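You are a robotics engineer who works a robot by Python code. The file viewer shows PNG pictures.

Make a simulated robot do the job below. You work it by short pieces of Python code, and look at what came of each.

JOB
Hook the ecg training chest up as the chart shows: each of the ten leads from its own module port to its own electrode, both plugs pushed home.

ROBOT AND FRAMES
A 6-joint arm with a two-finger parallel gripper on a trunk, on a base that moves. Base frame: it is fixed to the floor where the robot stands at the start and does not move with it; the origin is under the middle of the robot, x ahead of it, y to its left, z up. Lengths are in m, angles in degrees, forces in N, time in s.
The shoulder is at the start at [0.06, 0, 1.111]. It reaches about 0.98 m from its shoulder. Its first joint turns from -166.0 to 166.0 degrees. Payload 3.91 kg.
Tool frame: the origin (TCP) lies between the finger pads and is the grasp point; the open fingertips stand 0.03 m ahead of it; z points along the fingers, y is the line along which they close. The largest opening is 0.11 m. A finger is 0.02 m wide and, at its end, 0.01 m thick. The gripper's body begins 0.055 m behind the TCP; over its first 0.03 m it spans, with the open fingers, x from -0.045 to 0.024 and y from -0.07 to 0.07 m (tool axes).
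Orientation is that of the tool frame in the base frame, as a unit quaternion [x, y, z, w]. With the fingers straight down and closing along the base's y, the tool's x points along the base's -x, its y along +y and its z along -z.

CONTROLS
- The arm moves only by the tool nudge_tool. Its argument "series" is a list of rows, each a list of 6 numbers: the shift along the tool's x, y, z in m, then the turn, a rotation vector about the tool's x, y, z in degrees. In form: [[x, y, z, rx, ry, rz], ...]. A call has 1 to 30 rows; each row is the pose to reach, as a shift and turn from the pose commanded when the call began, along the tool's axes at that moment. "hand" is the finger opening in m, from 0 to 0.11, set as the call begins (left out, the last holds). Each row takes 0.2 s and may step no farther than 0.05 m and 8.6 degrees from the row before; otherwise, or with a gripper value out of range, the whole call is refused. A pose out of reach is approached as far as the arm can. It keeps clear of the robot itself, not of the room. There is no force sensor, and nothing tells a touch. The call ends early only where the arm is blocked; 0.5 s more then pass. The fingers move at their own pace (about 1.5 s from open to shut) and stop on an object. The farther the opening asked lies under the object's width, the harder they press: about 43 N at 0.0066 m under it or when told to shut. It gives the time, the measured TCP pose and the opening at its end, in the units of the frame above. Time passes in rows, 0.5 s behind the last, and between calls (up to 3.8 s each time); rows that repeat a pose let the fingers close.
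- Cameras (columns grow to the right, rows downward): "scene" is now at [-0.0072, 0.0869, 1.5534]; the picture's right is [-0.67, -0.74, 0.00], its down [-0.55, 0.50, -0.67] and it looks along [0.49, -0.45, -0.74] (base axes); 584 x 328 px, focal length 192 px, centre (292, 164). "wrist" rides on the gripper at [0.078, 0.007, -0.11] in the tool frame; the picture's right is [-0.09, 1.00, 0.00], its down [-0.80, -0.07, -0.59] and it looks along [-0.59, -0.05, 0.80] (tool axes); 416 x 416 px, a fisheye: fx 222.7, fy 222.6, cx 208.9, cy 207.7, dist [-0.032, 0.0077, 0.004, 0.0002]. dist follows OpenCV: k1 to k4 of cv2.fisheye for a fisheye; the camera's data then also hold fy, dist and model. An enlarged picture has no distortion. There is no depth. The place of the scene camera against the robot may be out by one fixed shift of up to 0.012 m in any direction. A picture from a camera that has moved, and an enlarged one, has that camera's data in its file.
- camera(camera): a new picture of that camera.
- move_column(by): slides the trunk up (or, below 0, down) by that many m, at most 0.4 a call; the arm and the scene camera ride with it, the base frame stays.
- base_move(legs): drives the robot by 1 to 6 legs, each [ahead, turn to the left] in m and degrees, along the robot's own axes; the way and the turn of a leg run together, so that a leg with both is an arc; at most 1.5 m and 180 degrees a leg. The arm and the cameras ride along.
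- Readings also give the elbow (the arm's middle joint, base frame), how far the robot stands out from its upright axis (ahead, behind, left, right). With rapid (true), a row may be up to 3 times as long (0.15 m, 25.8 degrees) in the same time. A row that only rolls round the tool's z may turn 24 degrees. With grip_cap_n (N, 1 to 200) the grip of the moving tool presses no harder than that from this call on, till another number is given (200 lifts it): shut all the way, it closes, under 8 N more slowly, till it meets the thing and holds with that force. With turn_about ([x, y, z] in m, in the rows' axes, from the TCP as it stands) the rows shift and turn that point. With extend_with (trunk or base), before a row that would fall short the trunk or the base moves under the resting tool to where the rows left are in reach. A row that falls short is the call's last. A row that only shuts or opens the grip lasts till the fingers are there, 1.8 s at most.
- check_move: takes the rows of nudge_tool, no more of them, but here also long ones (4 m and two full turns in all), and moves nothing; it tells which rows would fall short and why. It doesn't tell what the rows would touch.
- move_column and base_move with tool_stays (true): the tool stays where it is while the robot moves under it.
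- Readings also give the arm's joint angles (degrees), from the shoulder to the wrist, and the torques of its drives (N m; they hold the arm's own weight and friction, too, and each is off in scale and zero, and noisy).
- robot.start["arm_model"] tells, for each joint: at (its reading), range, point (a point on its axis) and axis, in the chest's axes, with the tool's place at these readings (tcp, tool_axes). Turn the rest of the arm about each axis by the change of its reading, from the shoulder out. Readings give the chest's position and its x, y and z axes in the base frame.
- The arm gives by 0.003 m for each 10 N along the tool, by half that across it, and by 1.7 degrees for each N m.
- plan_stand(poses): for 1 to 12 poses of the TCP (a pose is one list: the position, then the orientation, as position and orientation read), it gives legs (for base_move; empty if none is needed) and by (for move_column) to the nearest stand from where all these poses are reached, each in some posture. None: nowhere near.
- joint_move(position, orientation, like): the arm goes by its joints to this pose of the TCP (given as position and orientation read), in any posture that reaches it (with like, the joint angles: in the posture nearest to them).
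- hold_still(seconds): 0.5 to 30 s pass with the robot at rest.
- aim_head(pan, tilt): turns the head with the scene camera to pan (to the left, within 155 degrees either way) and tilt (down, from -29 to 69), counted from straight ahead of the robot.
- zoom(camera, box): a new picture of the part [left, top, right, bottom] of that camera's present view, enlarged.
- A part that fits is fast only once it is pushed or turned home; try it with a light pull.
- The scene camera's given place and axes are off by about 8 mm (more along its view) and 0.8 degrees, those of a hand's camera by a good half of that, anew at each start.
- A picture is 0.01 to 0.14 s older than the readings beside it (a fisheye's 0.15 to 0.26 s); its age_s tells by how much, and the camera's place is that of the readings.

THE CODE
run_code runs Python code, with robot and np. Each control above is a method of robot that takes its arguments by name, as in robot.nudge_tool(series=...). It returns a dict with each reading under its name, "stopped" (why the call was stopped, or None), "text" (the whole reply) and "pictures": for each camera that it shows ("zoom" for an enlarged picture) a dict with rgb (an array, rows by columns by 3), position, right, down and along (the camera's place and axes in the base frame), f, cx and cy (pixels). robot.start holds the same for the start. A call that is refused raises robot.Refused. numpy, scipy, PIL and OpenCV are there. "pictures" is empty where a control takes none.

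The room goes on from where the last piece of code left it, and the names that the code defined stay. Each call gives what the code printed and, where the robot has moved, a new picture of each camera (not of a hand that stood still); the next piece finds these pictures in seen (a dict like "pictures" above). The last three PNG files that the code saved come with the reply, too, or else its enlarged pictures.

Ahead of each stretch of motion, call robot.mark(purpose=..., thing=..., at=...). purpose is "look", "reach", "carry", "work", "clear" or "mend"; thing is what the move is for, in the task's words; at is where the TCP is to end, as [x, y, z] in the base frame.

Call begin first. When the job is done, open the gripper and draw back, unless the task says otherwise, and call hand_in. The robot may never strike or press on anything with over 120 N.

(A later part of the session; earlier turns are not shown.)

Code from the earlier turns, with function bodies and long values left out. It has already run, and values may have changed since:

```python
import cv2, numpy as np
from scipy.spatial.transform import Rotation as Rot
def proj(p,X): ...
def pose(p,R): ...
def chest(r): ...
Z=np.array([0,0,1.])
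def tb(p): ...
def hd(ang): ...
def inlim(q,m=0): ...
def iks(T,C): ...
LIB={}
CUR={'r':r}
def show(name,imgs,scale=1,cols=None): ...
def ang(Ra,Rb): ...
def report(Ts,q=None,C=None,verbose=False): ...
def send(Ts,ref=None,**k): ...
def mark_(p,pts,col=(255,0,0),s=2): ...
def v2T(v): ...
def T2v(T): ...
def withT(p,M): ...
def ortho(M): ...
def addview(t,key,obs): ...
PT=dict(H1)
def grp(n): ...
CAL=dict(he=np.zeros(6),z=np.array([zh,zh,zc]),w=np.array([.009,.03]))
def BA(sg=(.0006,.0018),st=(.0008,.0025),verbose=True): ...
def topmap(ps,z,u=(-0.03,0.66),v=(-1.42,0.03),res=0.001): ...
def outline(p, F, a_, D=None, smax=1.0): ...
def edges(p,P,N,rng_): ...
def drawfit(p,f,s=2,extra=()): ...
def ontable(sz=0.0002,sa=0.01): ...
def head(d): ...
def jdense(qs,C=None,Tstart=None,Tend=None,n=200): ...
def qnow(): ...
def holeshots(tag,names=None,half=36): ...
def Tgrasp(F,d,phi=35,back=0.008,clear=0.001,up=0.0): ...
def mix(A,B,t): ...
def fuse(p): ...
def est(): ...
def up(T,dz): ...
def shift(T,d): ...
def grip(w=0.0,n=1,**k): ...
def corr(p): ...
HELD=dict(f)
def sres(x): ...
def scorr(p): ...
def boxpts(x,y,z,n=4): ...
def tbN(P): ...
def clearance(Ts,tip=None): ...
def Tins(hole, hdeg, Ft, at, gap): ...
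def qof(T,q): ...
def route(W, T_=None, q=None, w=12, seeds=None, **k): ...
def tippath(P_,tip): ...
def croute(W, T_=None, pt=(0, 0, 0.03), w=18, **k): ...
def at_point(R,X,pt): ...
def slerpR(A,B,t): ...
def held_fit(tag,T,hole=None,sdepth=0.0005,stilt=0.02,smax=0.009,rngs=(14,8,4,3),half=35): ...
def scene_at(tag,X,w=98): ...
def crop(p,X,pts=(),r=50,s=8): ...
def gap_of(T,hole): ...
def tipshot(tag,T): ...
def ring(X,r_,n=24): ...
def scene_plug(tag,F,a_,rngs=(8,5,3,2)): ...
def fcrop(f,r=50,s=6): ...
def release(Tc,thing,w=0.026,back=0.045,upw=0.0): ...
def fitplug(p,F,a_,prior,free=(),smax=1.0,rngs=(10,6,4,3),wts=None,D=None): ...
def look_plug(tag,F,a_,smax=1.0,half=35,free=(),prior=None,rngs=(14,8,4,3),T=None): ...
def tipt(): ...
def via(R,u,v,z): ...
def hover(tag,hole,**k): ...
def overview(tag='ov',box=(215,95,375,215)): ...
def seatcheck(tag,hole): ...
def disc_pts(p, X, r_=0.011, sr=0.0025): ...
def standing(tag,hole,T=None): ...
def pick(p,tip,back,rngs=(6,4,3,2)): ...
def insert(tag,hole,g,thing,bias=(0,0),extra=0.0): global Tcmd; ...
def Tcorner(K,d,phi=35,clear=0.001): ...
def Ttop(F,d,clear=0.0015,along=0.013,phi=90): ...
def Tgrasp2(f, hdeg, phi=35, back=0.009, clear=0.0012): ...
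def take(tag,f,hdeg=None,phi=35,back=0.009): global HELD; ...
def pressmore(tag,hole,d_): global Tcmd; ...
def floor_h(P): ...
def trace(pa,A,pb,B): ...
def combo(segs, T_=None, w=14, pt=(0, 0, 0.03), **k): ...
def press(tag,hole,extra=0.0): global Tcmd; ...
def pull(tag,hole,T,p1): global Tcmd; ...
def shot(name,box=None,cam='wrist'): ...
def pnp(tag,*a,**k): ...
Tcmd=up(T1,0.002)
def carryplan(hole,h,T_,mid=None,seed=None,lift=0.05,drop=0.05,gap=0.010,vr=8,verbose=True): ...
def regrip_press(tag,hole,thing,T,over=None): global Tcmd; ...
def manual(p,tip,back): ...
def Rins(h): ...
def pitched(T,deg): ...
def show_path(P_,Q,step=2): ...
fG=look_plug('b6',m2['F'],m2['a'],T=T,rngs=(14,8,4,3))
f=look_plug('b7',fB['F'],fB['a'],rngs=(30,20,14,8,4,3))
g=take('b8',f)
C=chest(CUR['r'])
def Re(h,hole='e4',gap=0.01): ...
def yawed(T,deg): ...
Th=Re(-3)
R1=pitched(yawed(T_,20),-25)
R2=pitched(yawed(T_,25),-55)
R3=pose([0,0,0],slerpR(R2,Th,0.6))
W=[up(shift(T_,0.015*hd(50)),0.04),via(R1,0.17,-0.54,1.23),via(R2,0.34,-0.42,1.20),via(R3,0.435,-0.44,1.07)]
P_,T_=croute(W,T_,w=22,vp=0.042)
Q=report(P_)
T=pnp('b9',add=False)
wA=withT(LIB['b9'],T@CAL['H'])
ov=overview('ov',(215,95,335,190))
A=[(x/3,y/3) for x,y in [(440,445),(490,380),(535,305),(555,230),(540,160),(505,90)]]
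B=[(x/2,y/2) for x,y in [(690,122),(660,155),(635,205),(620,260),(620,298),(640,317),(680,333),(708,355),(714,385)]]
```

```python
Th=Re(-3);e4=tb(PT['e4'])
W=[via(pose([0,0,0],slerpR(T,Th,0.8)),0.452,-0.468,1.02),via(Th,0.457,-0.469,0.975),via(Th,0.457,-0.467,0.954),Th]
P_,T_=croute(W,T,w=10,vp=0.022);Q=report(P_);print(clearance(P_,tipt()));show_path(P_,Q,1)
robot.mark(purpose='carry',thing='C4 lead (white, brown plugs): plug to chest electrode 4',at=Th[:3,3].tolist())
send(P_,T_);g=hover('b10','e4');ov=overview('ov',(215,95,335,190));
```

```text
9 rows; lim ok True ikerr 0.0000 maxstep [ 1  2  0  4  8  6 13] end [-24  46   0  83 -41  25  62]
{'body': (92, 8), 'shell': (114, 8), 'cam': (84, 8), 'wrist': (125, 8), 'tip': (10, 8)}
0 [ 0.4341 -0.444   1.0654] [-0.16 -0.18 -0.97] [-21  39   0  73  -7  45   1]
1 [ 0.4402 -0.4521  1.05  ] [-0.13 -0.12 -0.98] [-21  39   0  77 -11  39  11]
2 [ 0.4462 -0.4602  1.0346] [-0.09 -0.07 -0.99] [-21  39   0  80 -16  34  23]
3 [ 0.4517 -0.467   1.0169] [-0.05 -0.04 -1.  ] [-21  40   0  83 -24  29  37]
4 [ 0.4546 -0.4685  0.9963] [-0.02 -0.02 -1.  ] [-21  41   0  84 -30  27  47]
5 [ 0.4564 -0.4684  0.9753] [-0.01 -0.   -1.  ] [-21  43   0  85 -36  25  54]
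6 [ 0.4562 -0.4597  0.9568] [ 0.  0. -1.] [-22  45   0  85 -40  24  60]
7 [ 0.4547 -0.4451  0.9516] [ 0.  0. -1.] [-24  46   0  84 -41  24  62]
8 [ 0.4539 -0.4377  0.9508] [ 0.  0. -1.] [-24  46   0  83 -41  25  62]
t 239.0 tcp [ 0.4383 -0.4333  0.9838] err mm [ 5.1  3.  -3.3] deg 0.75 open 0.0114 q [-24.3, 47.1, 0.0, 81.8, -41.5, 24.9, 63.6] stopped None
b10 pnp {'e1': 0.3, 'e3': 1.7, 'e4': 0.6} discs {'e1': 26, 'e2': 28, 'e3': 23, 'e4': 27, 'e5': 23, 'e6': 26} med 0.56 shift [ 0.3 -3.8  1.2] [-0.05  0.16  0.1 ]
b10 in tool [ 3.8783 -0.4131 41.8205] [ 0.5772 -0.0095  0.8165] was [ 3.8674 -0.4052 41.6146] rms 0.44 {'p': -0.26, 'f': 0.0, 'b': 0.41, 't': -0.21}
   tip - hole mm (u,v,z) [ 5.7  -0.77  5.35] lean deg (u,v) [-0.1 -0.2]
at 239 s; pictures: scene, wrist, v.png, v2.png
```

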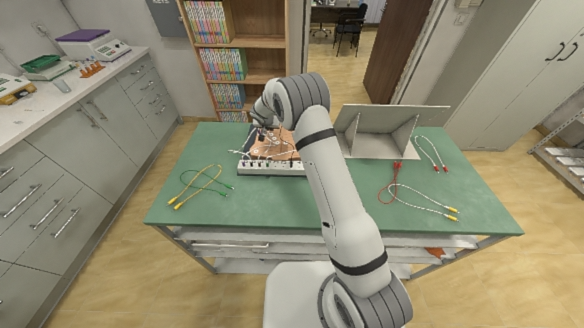

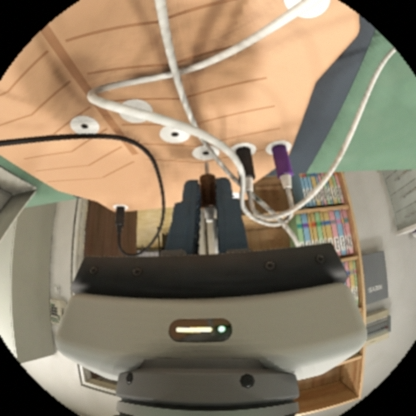

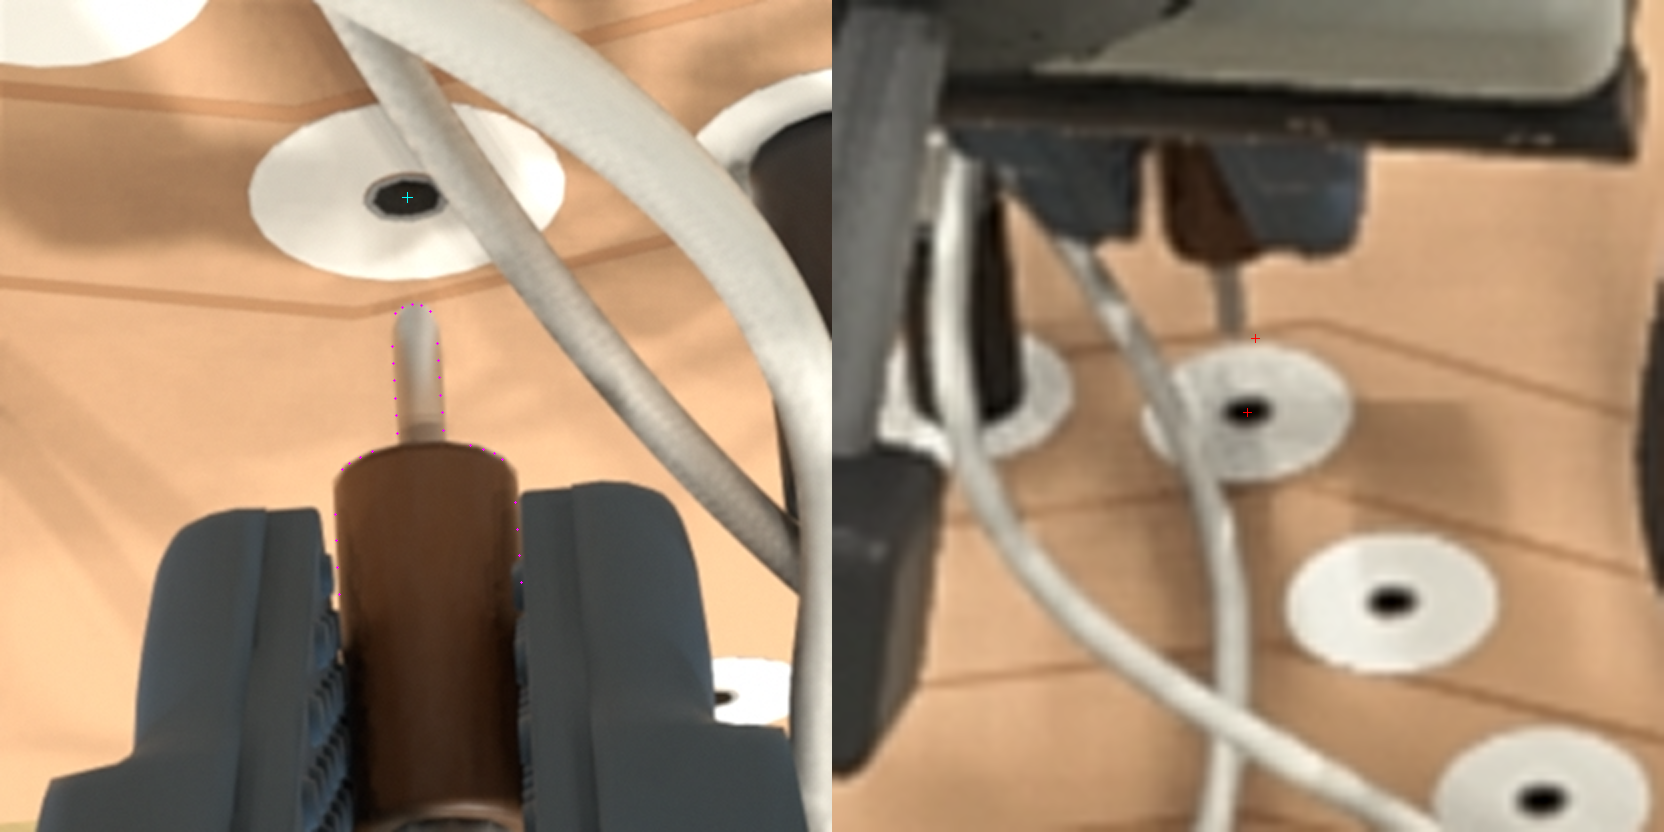

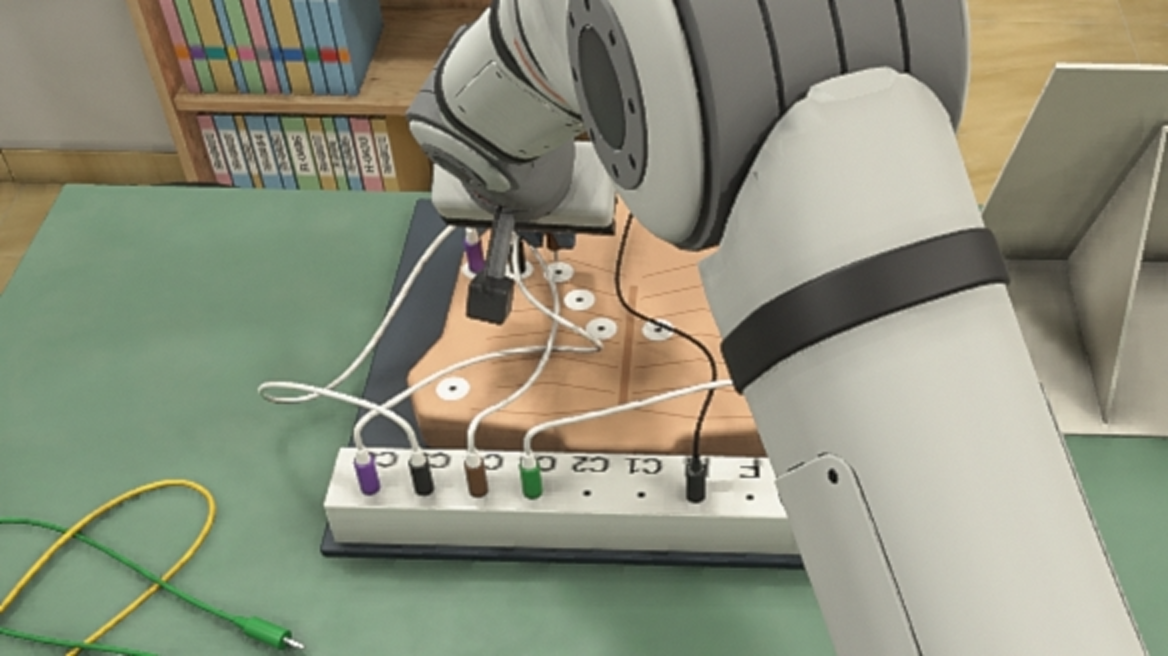

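```python
print(CUR['r']['time'])
g=hover('b11','e4');print(LIB['b11'].get('age_s'))
sp=scene_at('Sb11',PT['e4']);wz=g['p'];show('v2',[sp],2)
```

```text
239.0
b11 pnp {'e1': 0.2, 'e3': 1.6, 'e4': 0.6} discs {'e1': 26, 'e2': 27, 'e3': 23, 'e4': 27, 'e5': 23, 'e6': 26} med 0.56 shift [ 0.2 -3.8  1.2] [-0.04  0.16  0.11]
b11 in tool [ 3.8702 -0.4138 41.8291] [ 0.577  -0.0093  0.8167] was [ 3.8674 -0.4052 41.6146] rms 0.43 {'p': -0.28, 'f': 0.0, 'b': 0.43, 't': -0.17}
   tip - hole mm (u,v,z) [ 5.72 -0.77  5.34] lean deg (u,v) [-0.1 -0.2]
0.16
at 239 s; pictures: v.png, v2.png
```

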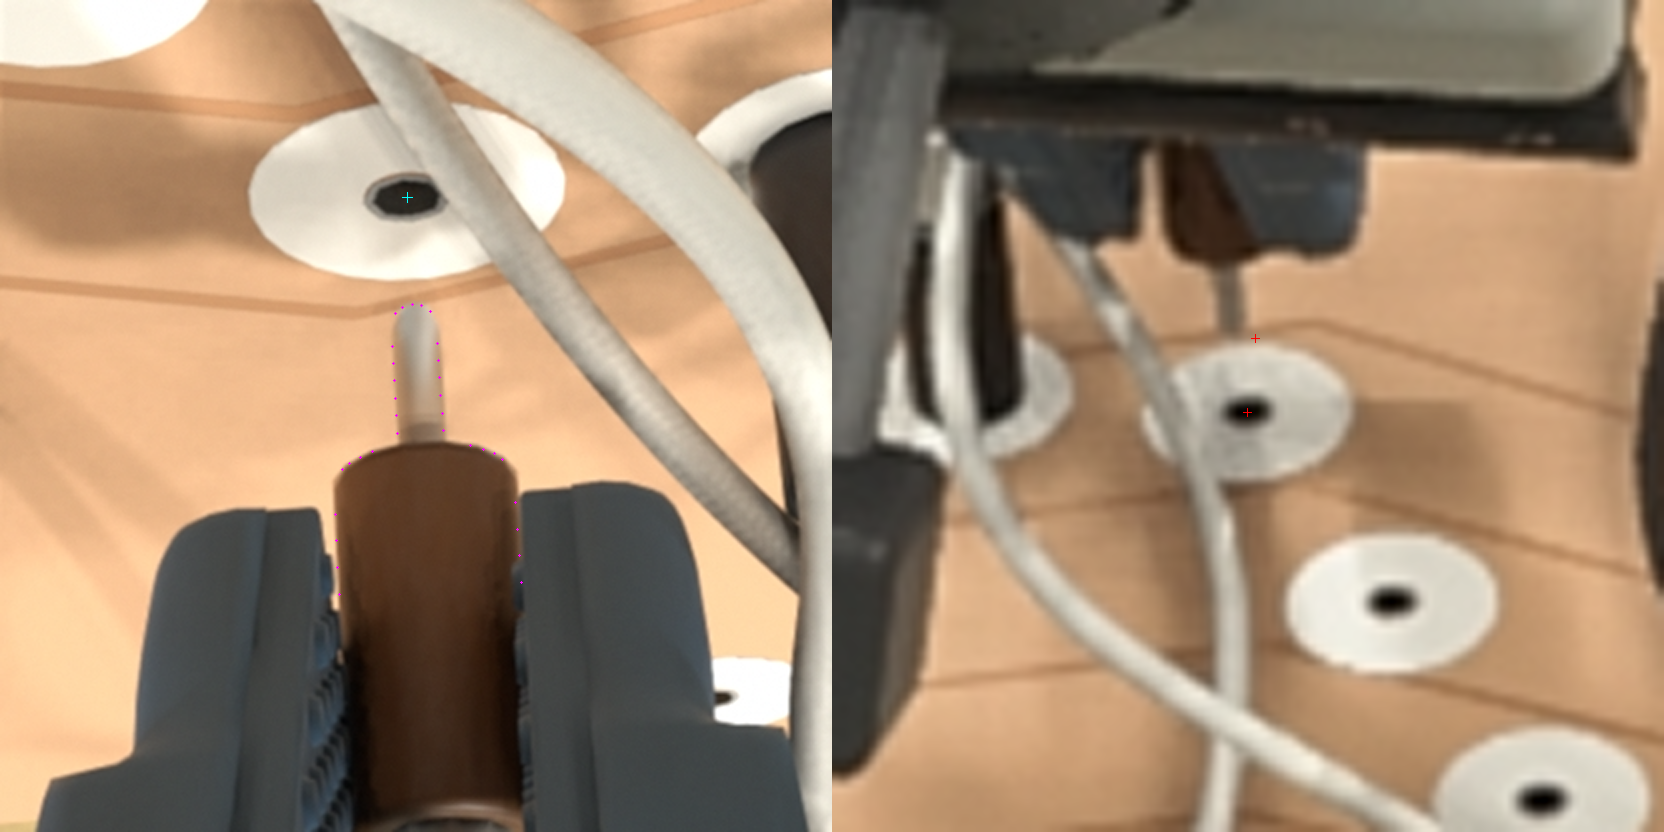

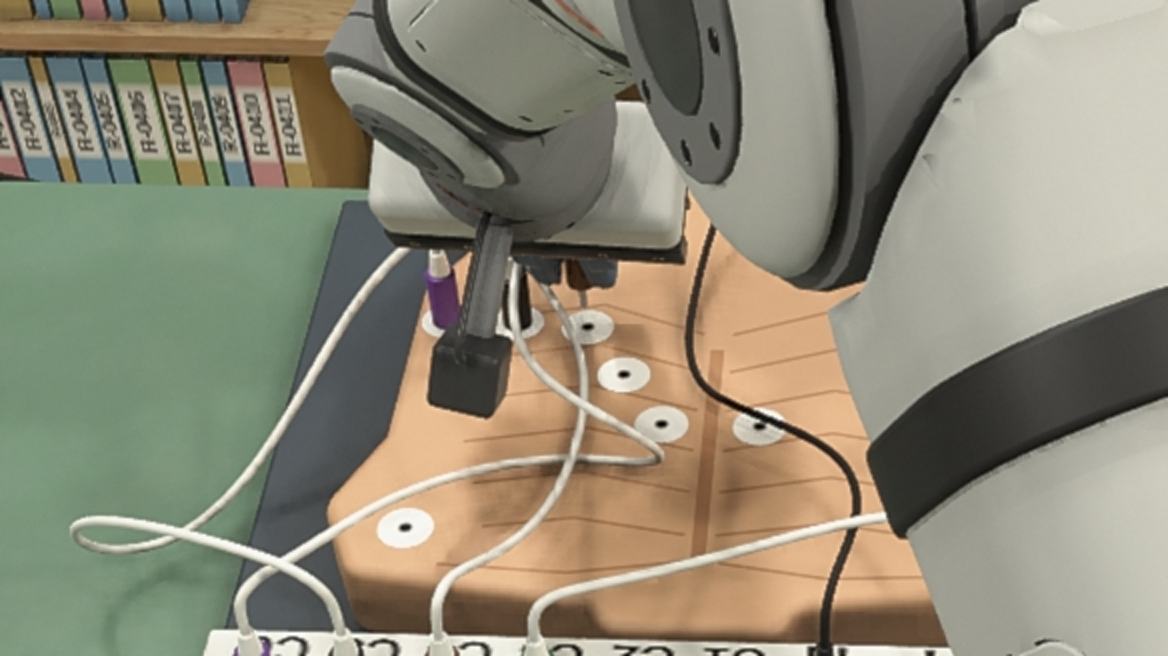

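```python
CUR['r']=robot.hold_still(seconds=0.5)
g=hover('b12','e4');sp=scene_at('Sb12',PT['e4']);wz=g['p']
```

```text
b12 pnp {'e1': 0.2, 'e3': 0.9, 'e4': 0.8} discs {'e1': 26, 'e2': 28, 'e3': 26, 'e4': 23, 'e5': 23, 'e6': 27} med 0.53 shift [ 1.5 -1.3  0.1] [-0.06  0.09  0.1 ]
b12 in tool [ 3.8546 -0.403  41.8335] [ 0.5748 -0.0078  0.8182] was [ 3.8674 -0.4052 41.6146] rms 0.35 {'p': -0.16, 'f': -0.01, 'b': 0.46, 't': -0.18}
   tip - hole mm (u,v,z) [5.58 2.06 5.89] lean deg (u,v) [0.1 0. ]
at 240 s; pictures: scene, wrist, v.png
```

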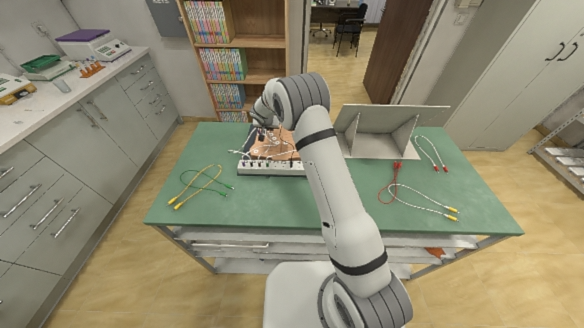

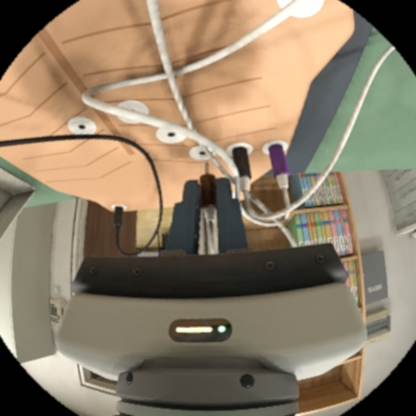

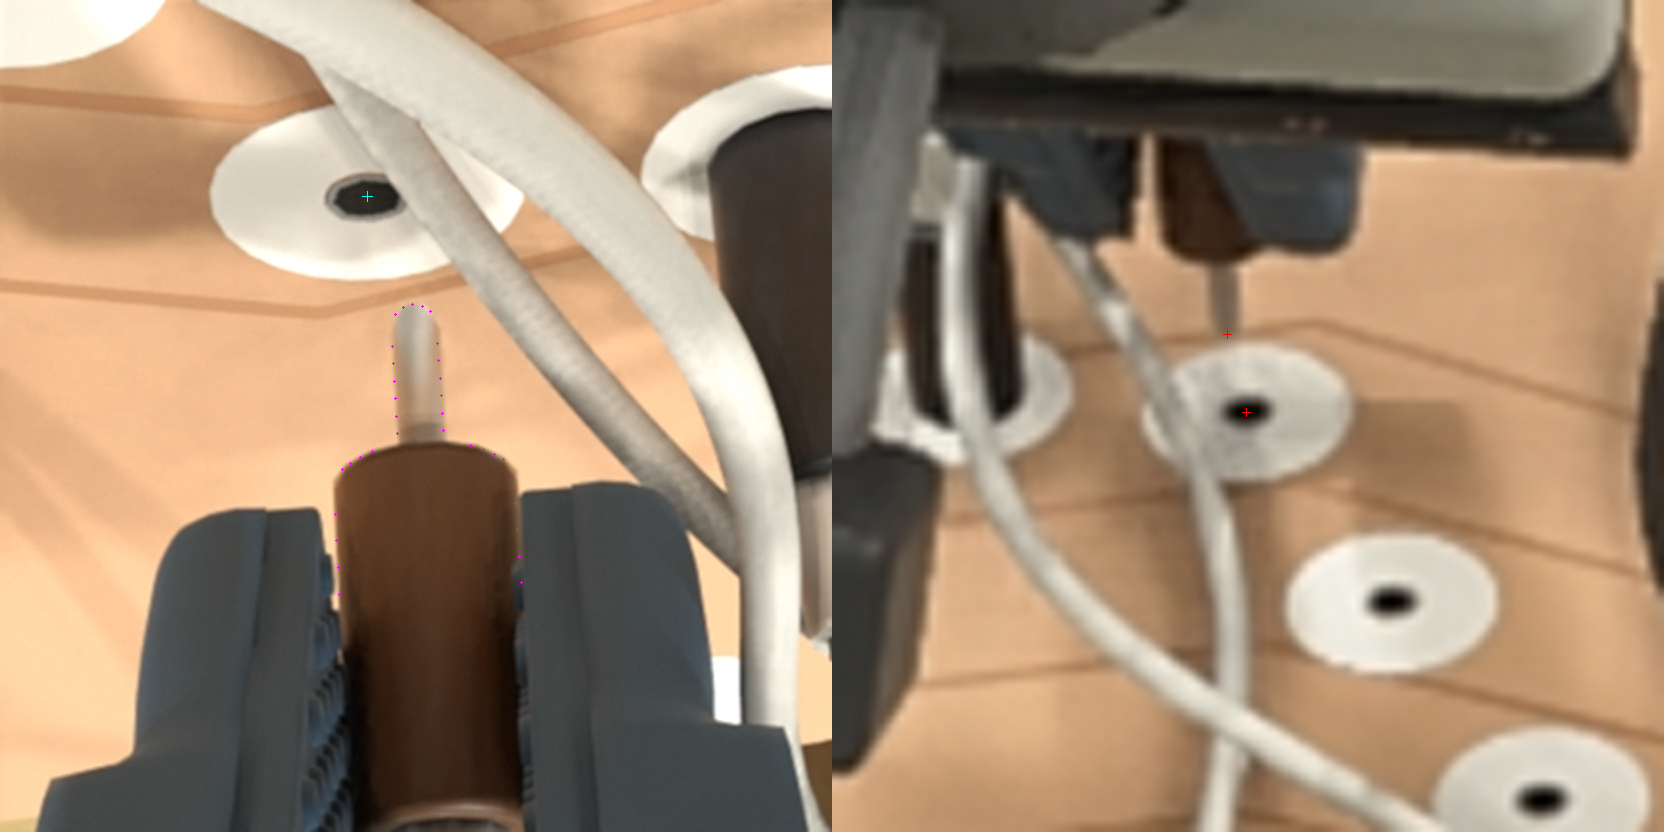

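```python
def cropcam(p,X,r=52,s=8):
    c=np.clip(np.round(proj(p,X)).astype(int),r,np.array(p['rgb'].shape[1::-1])-r);return lambda x,y:((x-832)/s+c[0]-r,y/s+c[1]-r)
cc=cropcam(sp,PT['e4'])
A=[(x/2,y/2) for x,y in [(350,100),(425,197),(500,295),(600,400),(700,500)]]
B=[cc(x,y) for x,y in [(1235,700),(1232,600),(1218,520),(1205,475),(1185,425),(1140,345),(1105,292),(1070,245),(1020,180)]]
Xs=trace(wz,A,sp,B);print([np.round(1000*(tb(X)-tb(PT['e4'])),1).tolist() for X in Xs])
```

```text
(175.0, 50.0) [ 0.4346 -0.436   0.0055] 0.0
(212.5, 98.5) [ 0.4432 -0.4326  0.0075] 0.0
(250.0, 147.5) [ 0.4479 -0.4287  0.0124] 0.0001
(300.0, 200.0) [ 0.4547 -0.4229  0.0174] 0.0
(350.0, 250.0) [ 0.46   -0.4169  0.0231] 0.0
[[-19.3, 1.8, 5.5], [-10.7, 5.1, 7.5], [-6.0, 9.1, 12.4], [0.9, 14.8, 17.4], [6.1, 20.9, 23.1]]
at 240 s; pictures: none, as the robot has not moved
```

```python
def timed(D,vp=0.045,vr=8.0,ease=True):
    ds=[max(np.linalg.norm(A[:3,3]-B[:3,3])/vp,ang(A[:3,:3],B[:3,:3])/vr) for A,B in zip(D[:-1],D[1:])]
    s=np.r_[0,np.cumsum(ds)];S=s[-1]
    n=max(1,int(np.ceil(S)))
    while True:
        w=np.ones(n)
        if ease and n>=4: w[0]=0.5;w[-3]=0.75;w[-2]=0.3;w[-1]=0.03
        elif ease and n>=2: w[-1]=0.1
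        if S/w.sum()<=1.0:break
        n+=1
    ts=np.cumsum(w)/w.sum()*S;out=[]
    for t in ts:
        i=min(max(np.searchsorted(s,t),1),len(s)-1);f=np.clip((t-s[i-1])/max(s[i]-s[i-1],1e-12),0,1)
        A,B=D[i-1],D[i];rv=Rot.from_matrix(A[:3,:3].T@B[:3,:3]).as_rotvec()
        out.append(pose(A[:3,3]*(1-f)+B[:3,3]*f,A[:3,:3]@Rot.from_rotvec(rv*f).as_matrix()))
    return out
T=insert('b13','e4',g,'C4 lead (white, brown plugs): plug in chest electrode 4')
```

```text
t 241.0 tcp [ 0.4317 -0.4351  0.9715] err mm [-1.2  1.3  1.3] deg 0.30 open 0.0114 q [-24.4, 47.4, 0.0, 83.7, -45.0, 23.4, 67.4] stopped None
b13a pnp {'eL': 2.6, 'e1': 0.2, 'e2': 1.0, 'e3': 1.0} discs {'eL': 31, 'e1': 31, 'e2': 36, 'e3': 29, 'e4': 27, 'e5': 26, 'e6': 26} med 0.66 shift [-0.5 -0.6 -1. ] [ 0.02 -0.02  0.12]
   short of cmd mm [-0.7  0.   2.3] front - hole [-0.56 -0.04  9.29] tq [0.95, -21.31, 0.17, -6.3, -0.23, -0.32, -0.08]
t 242.3 tcp [ 0.4326 -0.4353  0.9628] err mm [-0.3  1.1 17.9] deg 1.77 open 0.0114 q [-24.5, 48.4, 0.0, 84.2, -50.9, 21.9, 73.9] stopped None
b13b pnp {'eL': 0.7, 'e1': 0.3, 'e2': 0.9, 'e3': 1.1} discs {'eL': 29, 'e1': 36, 'e2': 36, 'e3': 29, 'e4': 13, 'e5': 27, 'e6': 25} med 0.62 shift [ 1.  -0.4 -0.3] [-0.01  0.2  -0.03]
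   short of cmd mm [-1.2 -0.1 17.8] front - hole [-0.28 -0.1  -0.06] tq [0.73, -4.86, 0.2, 4.98, 1.1, 0.75, -0.03]
t 243.0 tcp [ 0.4336 -0.4359  0.9638] err mm [ 0.7  0.5 -1.9] deg 0.51 open 0.0114 q [-24.3, 47.9, 0.0, 83.7, -45.1, 23.1, 68.0] stopped None
b13c pnp {'eL': 1.4, 'e1': 0.5, 'e2': 1.3, 'e3': 0.7} discs {'eL': 27, 'e1': 36, 'e2': 36, 'e3': 29, 'e5': 25, 'e6': 25} med 0.52 shift [ 1.2 -0.1  0.4] [-0.28 -0.49  0.06]
   short of cmd mm [-0.5 -0.1 -2.9] front - hole [-0.32 -0.13 -0.36] tq [0.22, -27.17, 0.12, -9.07, -0.75, -0.19, 0.02]
at 243 s; pictures: scene, wrist, v.png
```

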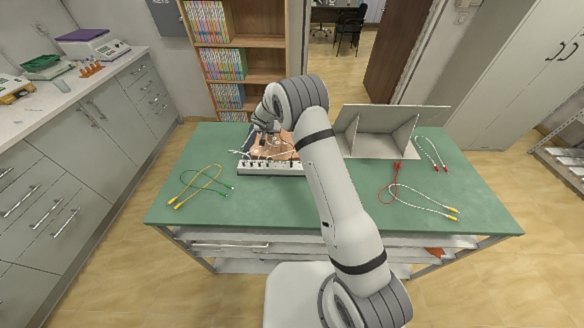

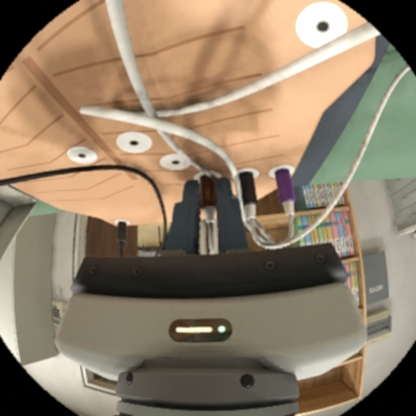

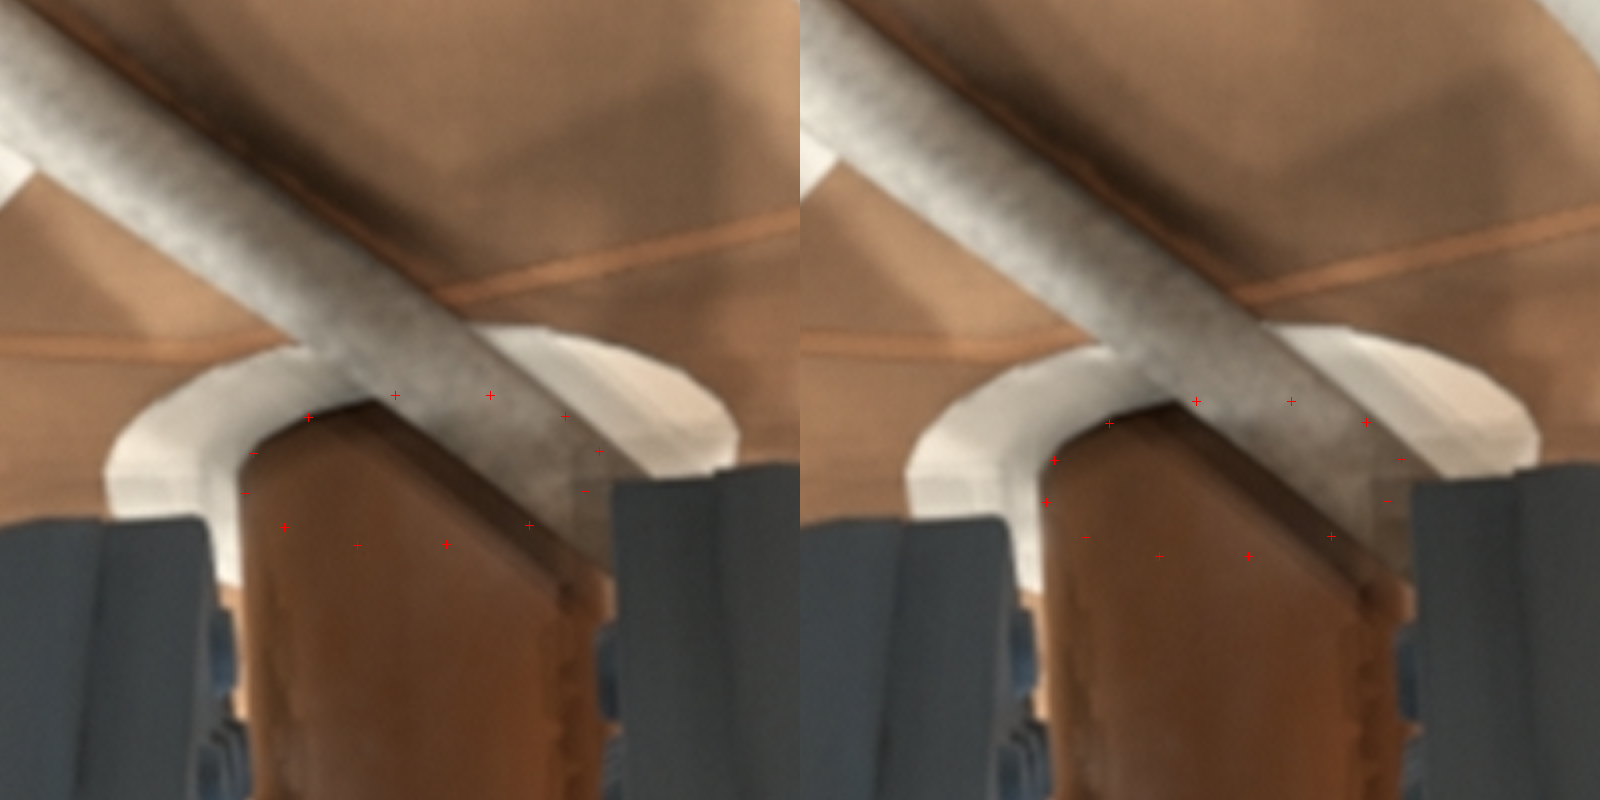

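```python
def release(Tc,thing,w=0.026,back=0.045,upw=0.0):
    Tr=up(shift(Tc,-back*Tc[:3,2]),upw);robot.mark(purpose='clear',thing=thing,at=Tr[:3,3].tolist())
    send([Tc,mix(Tc,Tr,0.3),mix(Tc,Tr,0.75),mix(Tc,Tr,0.98),Tr],Tc,hand=w);return Tr
Tr=release(Tcmd,'C4 lead: electrode plug',w=0.018,back=0.06)
T=pnp('b14',add=False)
fs=[standing('b14',h_,T) for h_ in ('e4','e5','e6')]
wA=withT(LIB['b14'],T@CAL['H']);show('v',[mark_(wA,[],s=3)]);ov=overview('ov',(215,95,335,190));
```

```text
t 244.6 tcp [ 0.3973 -0.4323  1.0164] err mm [-1.1  2.2  1.7] deg 0.37 open 0.0186 q [-26.0, 40.0, 0.0, 89.9, -43.9, 25.2, 67.8] stopped None
b14 pnp {'eL': 1.9, 'e1': 0.6, 'e2': 1.0} discs {'eL': 31, 'e1': 26, 'e2': 32, 'e3': 26, 'e4': 24, 'e5': 28, 'e6': 28} med 0.51 shift [ 1.6 -0.8  0.5] [-0.08 -0.08  0.04]
e4 front mm [-0.08  0.06  0.28] rear z 24.13 lean [0.3 0.4]
e5 front mm [-0.12  0.04  0.04] rear z 23.76 lean [ 0.2 -0.1]
e6 front mm [-0.12  0.04  0.17] rear z 25.89 lean [ 0.3 -0.4]
at 245 s; pictures: scene, wrist, v.png, v2.png
```

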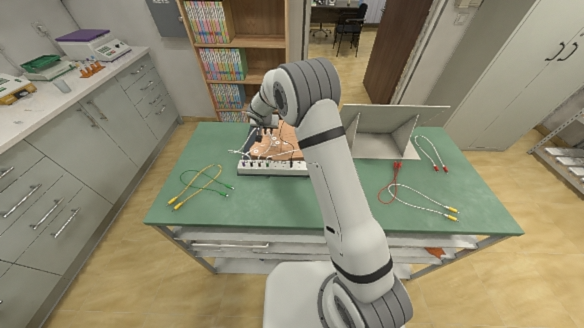

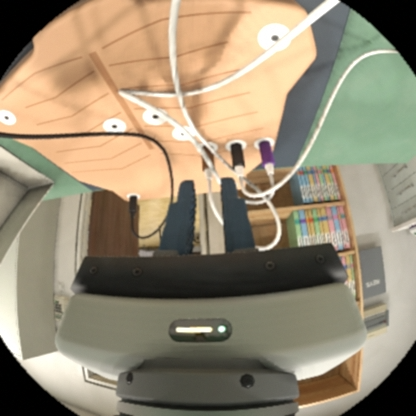

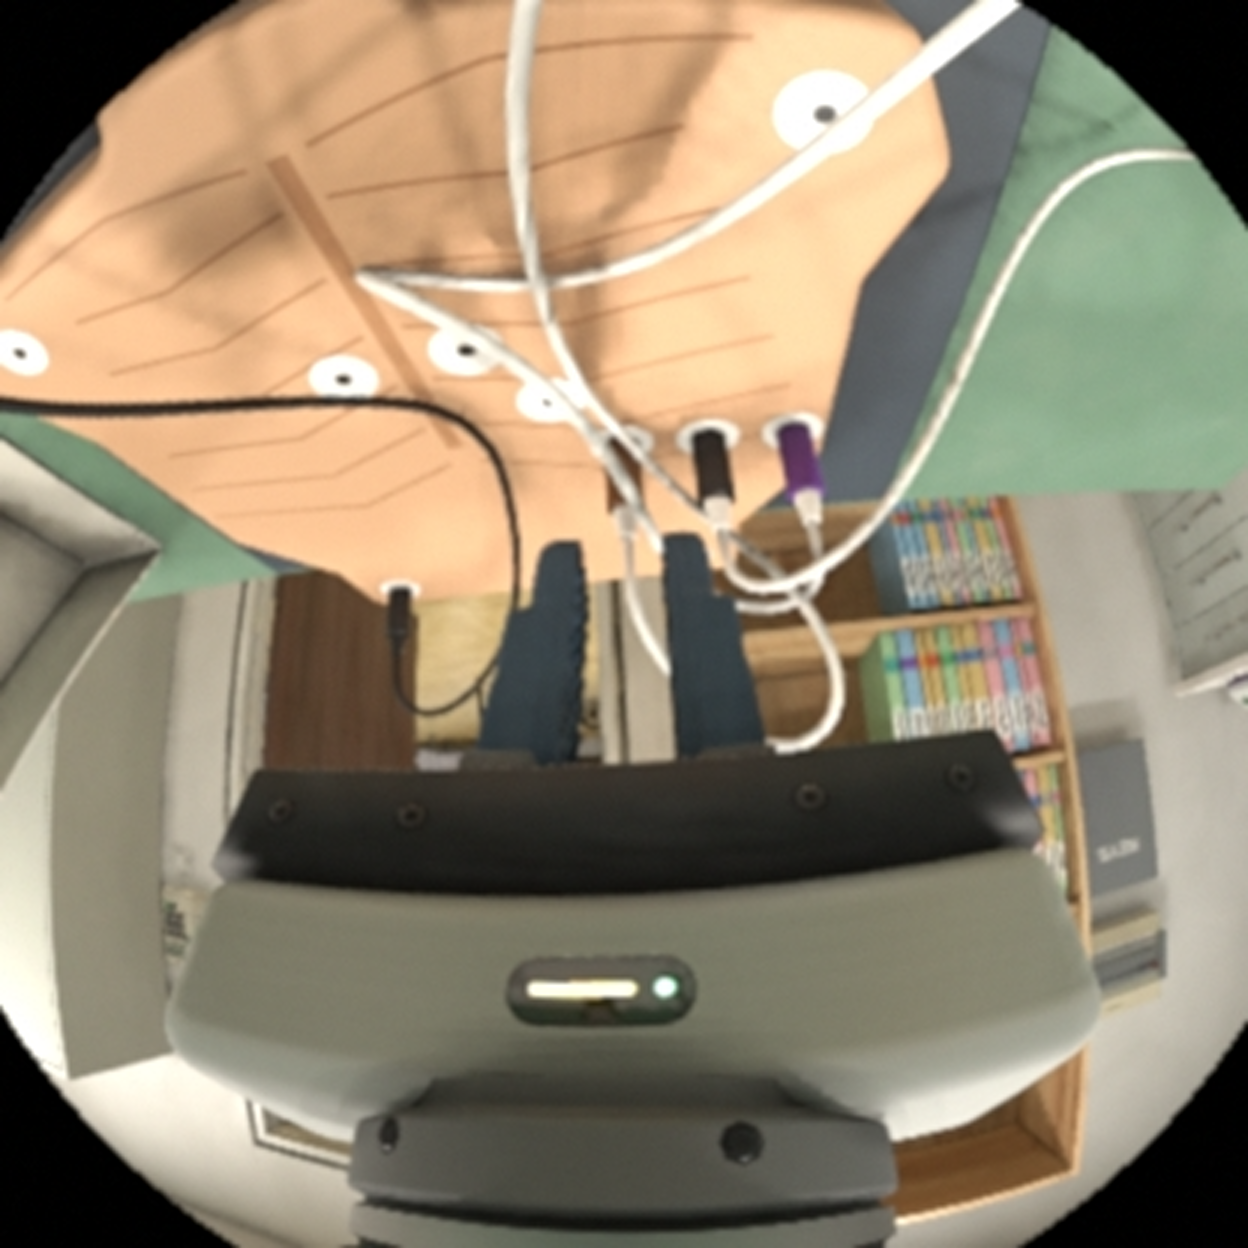

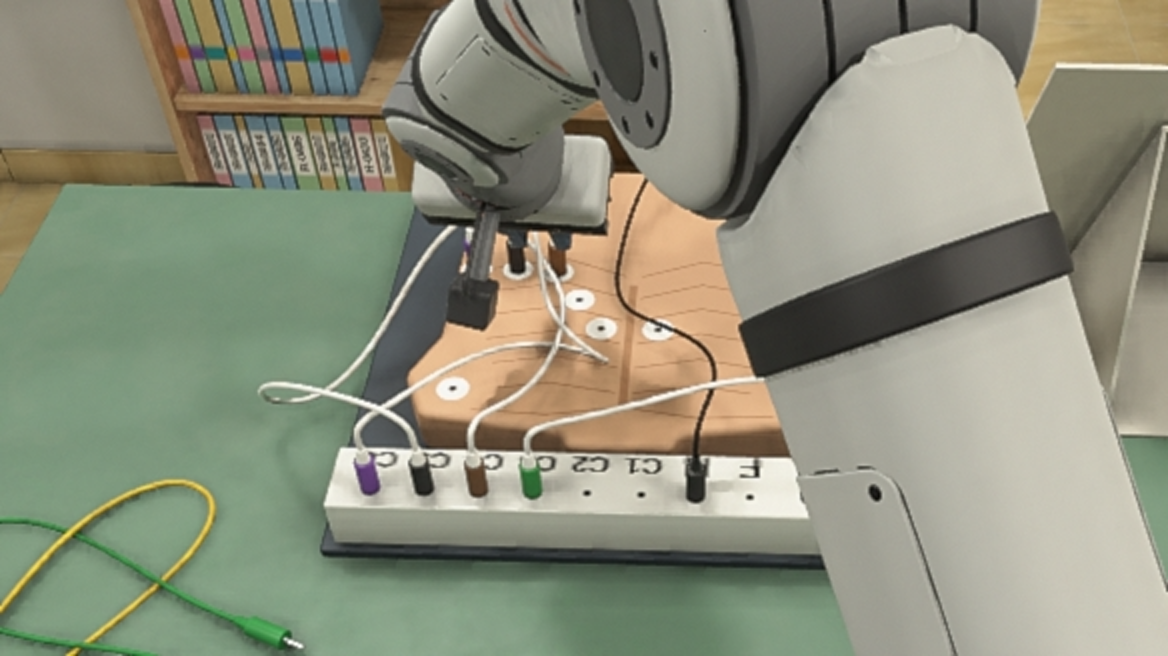

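```python
def reach(fB,thing,T,seed,hdeg=None,phi=35,pre=0.025,over=0.08,back=0.015,upw=0.03,hand=0.028,go=True,mid=()):
    hdeg=head(fB['a']) if hdeg is None else hdeg
    Tg=Tgrasp2(fB,hdeg,phi);Tpre=up(Tg,pre)
    P_,T_=combo([('c',[up(shift(T,-back*T[:3,2]),upw)]+list(mid)),('j',up(Tpre,over),np.array(seed,float)),('c',[Tpre])],T,w=20);Q=report(P_);print(clearance(P_,[0,0,0.03]))
    assert all(inlim(q,1) for q in Q)
    if go:
        robot.mark(purpose='reach',thing=thing,at=Tg[:3,3].tolist());send(P_,T_,hand=hand)
    return P_,Q
P_,Q=reach(fG,'C3 lead (white, green plugs): electrode plug',T,[-11,35,0,117,-36,75,-12],go=False,over=0.11)
for T1,q in list(zip(P_,Q))[::2]:print(tb((T1@[0,0,0.03,1])[:3]),q.round())
```

```text
19 rows; lim ok True ikerr 0.0000 maxstep [2 6 0 2 4 6 8] end [-11  42   0 118 -35  71 -14]
{'body': (45, 18), 'shell': (76, 18), 'cam': (100, 0), 'wrist': (68, 18), 'tip': (33, 18)}
[ 0.4101 -0.4346  1.0124] [-26.  38.   0.  90. -42.  27.  66.]
[ 0.3605 -0.4804  1.0314] [-26.  32.   0.  95. -37.  38.  51.]
[ 0.3132 -0.5283  1.0299] [-26.  30.   0.  98. -35.  48.  38.]
[ 0.2665 -0.5757  1.0285] [-24.  28.   0. 102. -33.  57.  26.]
[ 0.2203 -0.6225  1.027 ] [-22.  27.   0. 106. -32.  65.  14.]
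[ 0.1747 -0.6687  1.0256] [-19.  27.   0. 110. -32.  72.   2.]
[ 0.1298 -0.7142  1.0241] [-15.  27.   0. 114. -32.  77. -10.]
[ 0.087  -0.7575  1.0044] [-11.  30.   0. 118. -33.  80. -19.]
[ 0.0844 -0.7602  0.9274] [-11.  40.   0. 118. -35.  72. -15.]
[ 0.0844 -0.7602  0.9127] [-11.  42.   0. 118. -35.  71. -14.]
at 245 s; pictures: none, as the robot has not moved
```

```python
P_,Q=reach(fG,'C3 lead (white, green plugs): electrode plug',T,[-11,35,0,117,-36,75,-12],over=0.11)
f=look_plug('g1',fG['F'],fG['a'],rngs=(30,20,14,8,4,3));show('v',[drawfit(f['p'],f),mark_(LIB['g1'],[],s=2)]);ov=overview('ov',(215,85,335,190));
```

```text
19 rows; lim ok True ikerr 0.0000 maxstep [2 6 0 2 4 6 8] end [-11  42   0 118 -35  71 -14]
{'body': (45, 18), 'shell': (76, 18), 'cam': (100, 0), 'wrist': (68, 18), 'tip': (33, 18)}
t 248.6 tcp [ 0.0995 -0.7417  0.932 ] err mm [ 0.5 -1.2  2.1] deg 0.21 open 0.0284 q [-10.5, 41.8, 0.0, 118.3, -35.3, 70.8, -13.9] stopped None
g1 pnp {} discs {} med 0.00 shift [0. 0. 0.] [0. 0. 0.]
g1 F [ 0.077  -0.7691  0.8856] head -126.1 az -0.000 rms 0.70 {'t': 1.59, 'f': -0.04, 'b': -0.62, 'r': 0.73, 'p': 0.43} {} in tool [-17.7232   2.4603  55.1744] [ 0.5715 -0.0055  0.8206] corner 28.0
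at 249 s; pictures: scene, wrist, v.png, v2.png
```

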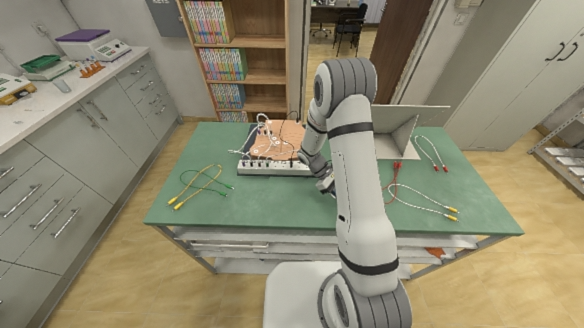

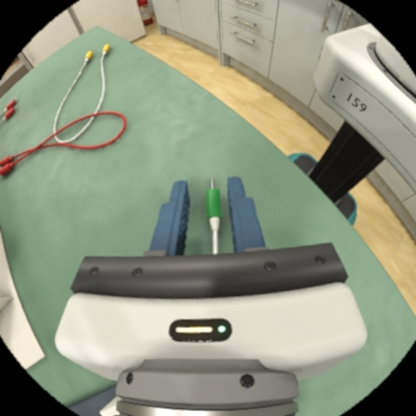

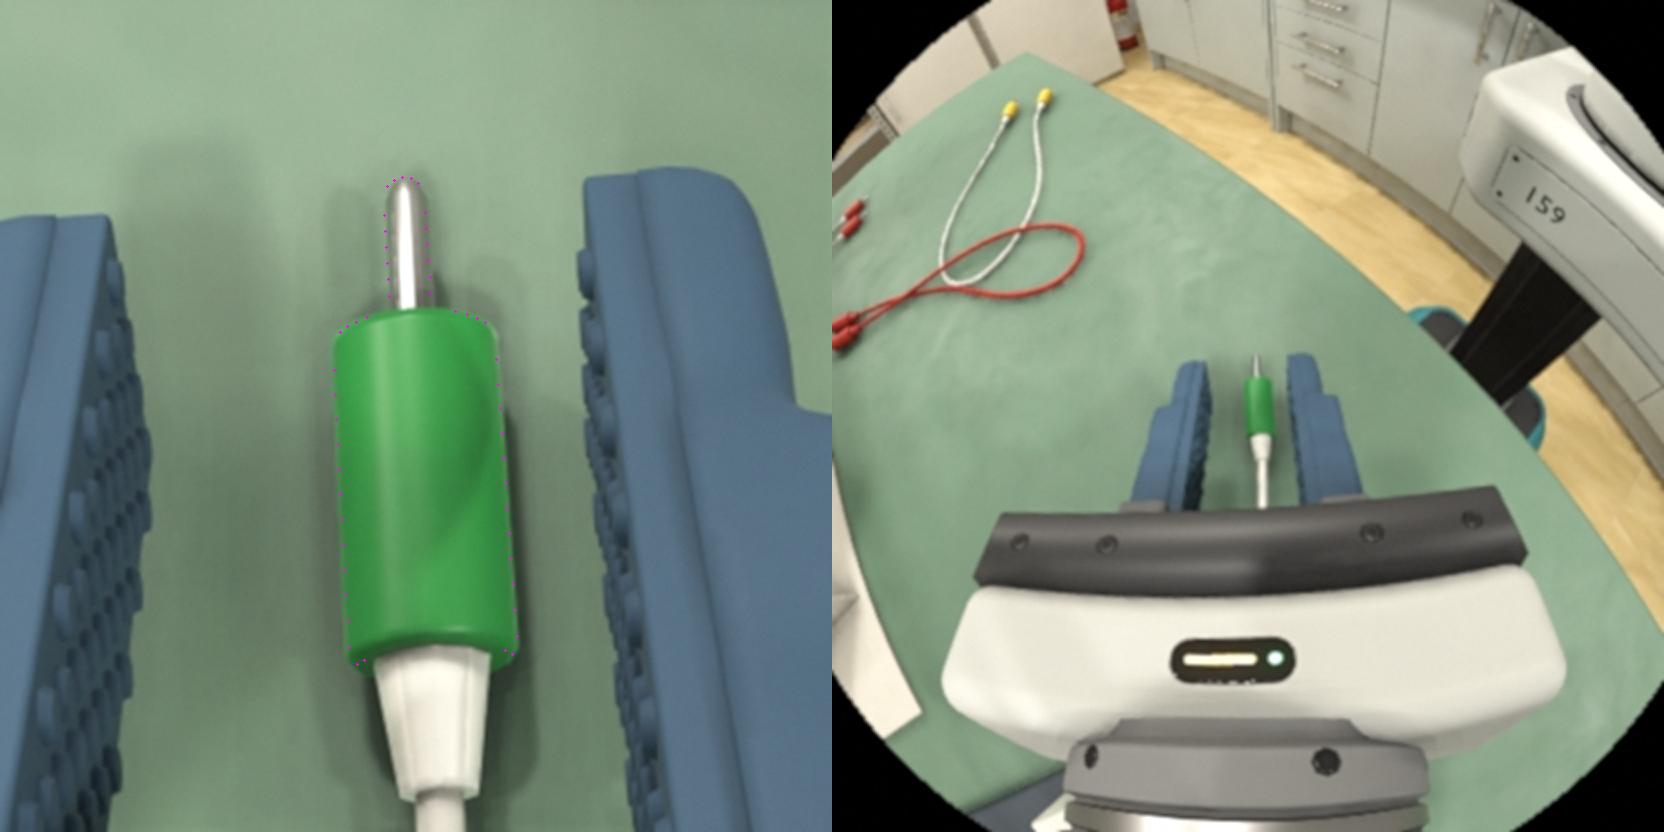

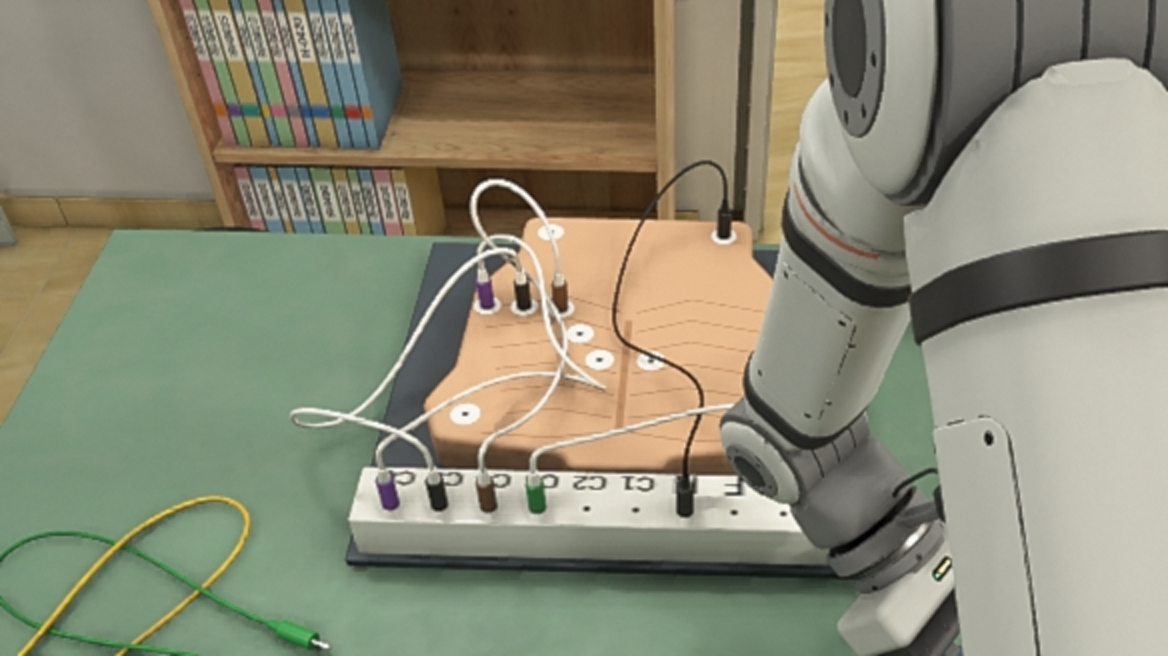

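```python
g=take('g2',f);show('v',[drawfit(g['p'],g)])
A=[(x/3,y/3) for x,y in [(655,545),(620,485),(580,425),(520,365),(450,320),(380,285)]]
B=[(x/2,y/2) for x,y in [(510,238),(530,255),(543,290),(550,325),(567,355),(590,378),(605,387)]]
trace(wA,A,ov,B);print()
A=[(x/3,y/3) for x,y in [(660,475),(620,435),(580,385),(550,320),(530,240),(517,150)]]
B=[(x/2,y/2) for x,y in [(535,280),(548,300),(560,325),(565,350),(560,378),(540,405),(505,428)]]
trace(wA,A,ov,B);
C=chest(CUR['r'])
for h in (-5,5,15,25,35):print(h,iks(Re(h,'e3'),C)[0][0].round())
```

```text
t 250.0 tcp [ 0.0963 -0.7393  0.9062] err mm [-1.5  1.1  1.3] deg 0.51 open 0.0287 q [-10.9, 45.3, 0.0, 117.7, -35.6, 68.5, -12.0] stopped None
t 250.8 open 0.0113 tcp [ 0.0969 -0.7388  0.9048] None
g2 pnp {} discs {} med 0.00 shift [0. 0. 0.] [0. 0. 0.]
g2 F [ 0.0755 -0.7697  0.8856] head -126.3 az -0.000 rms 0.65 {'p': 0.88, 'f': -0.04, 'b': -0.12, 't': 1.99} {} in tool [ 5.1928 -0.4842 42.4886] [ 0.5691 -0.0004  0.8223] corner 1.9
(218.33333333333334, 181.66666666666666) [ 0.4252 -0.4274  0.0535] 0.0002
(206.66666666666666, 161.66666666666666) [ 0.4063 -0.4337  0.0444] 0.0001
(193.33333333333334, 141.66666666666666) [ 0.3844 -0.4395  0.0399] 0.0001
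(173.33333333333334, 121.66666666666667) [ 0.3685 -0.4495  0.0326] 0.0001
(150.0, 106.66666666666667) [ 0.3544 -0.4611  0.0283] 0.0001
(126.66666666666667, 95.0) [ 0.3469 -0.476   0.0188] 0.0

(220.0, 158.33333333333334) [ 0.4543 -0.4256  0.014 ] 0.0002
(206.66666666666666, 145.0) [ 0.4335 -0.436   0.01  ] 0.0
(193.33333333333334, 128.33333333333334) [ 0.4087 -0.4437  0.0075] 0.0001
(183.33333333333334, 106.66666666666667) [ 0.381  -0.4459  0.0068] 0.0001
(176.66666666666666, 80.0) [ 0.3486 -0.4426  0.0133] 0.0002
(172.33333333333334, 50.0) [ 0.3189 -0.4372  0.0245] 0.0001
-5 [-24.  42.   0.  90. -47.  23.  71.]
5 [-22.  41.   0.  93. -40.  17.  54.]
15 [-20.  41.   0.  94. -18.  12.  23.]
25 [-18.  41.   0.  94.  17.  11. -22.]
35 [-15.  41.   0.  93.  39.  16. -53.]
at 251 s; pictures: scene, wrist, v.png
```

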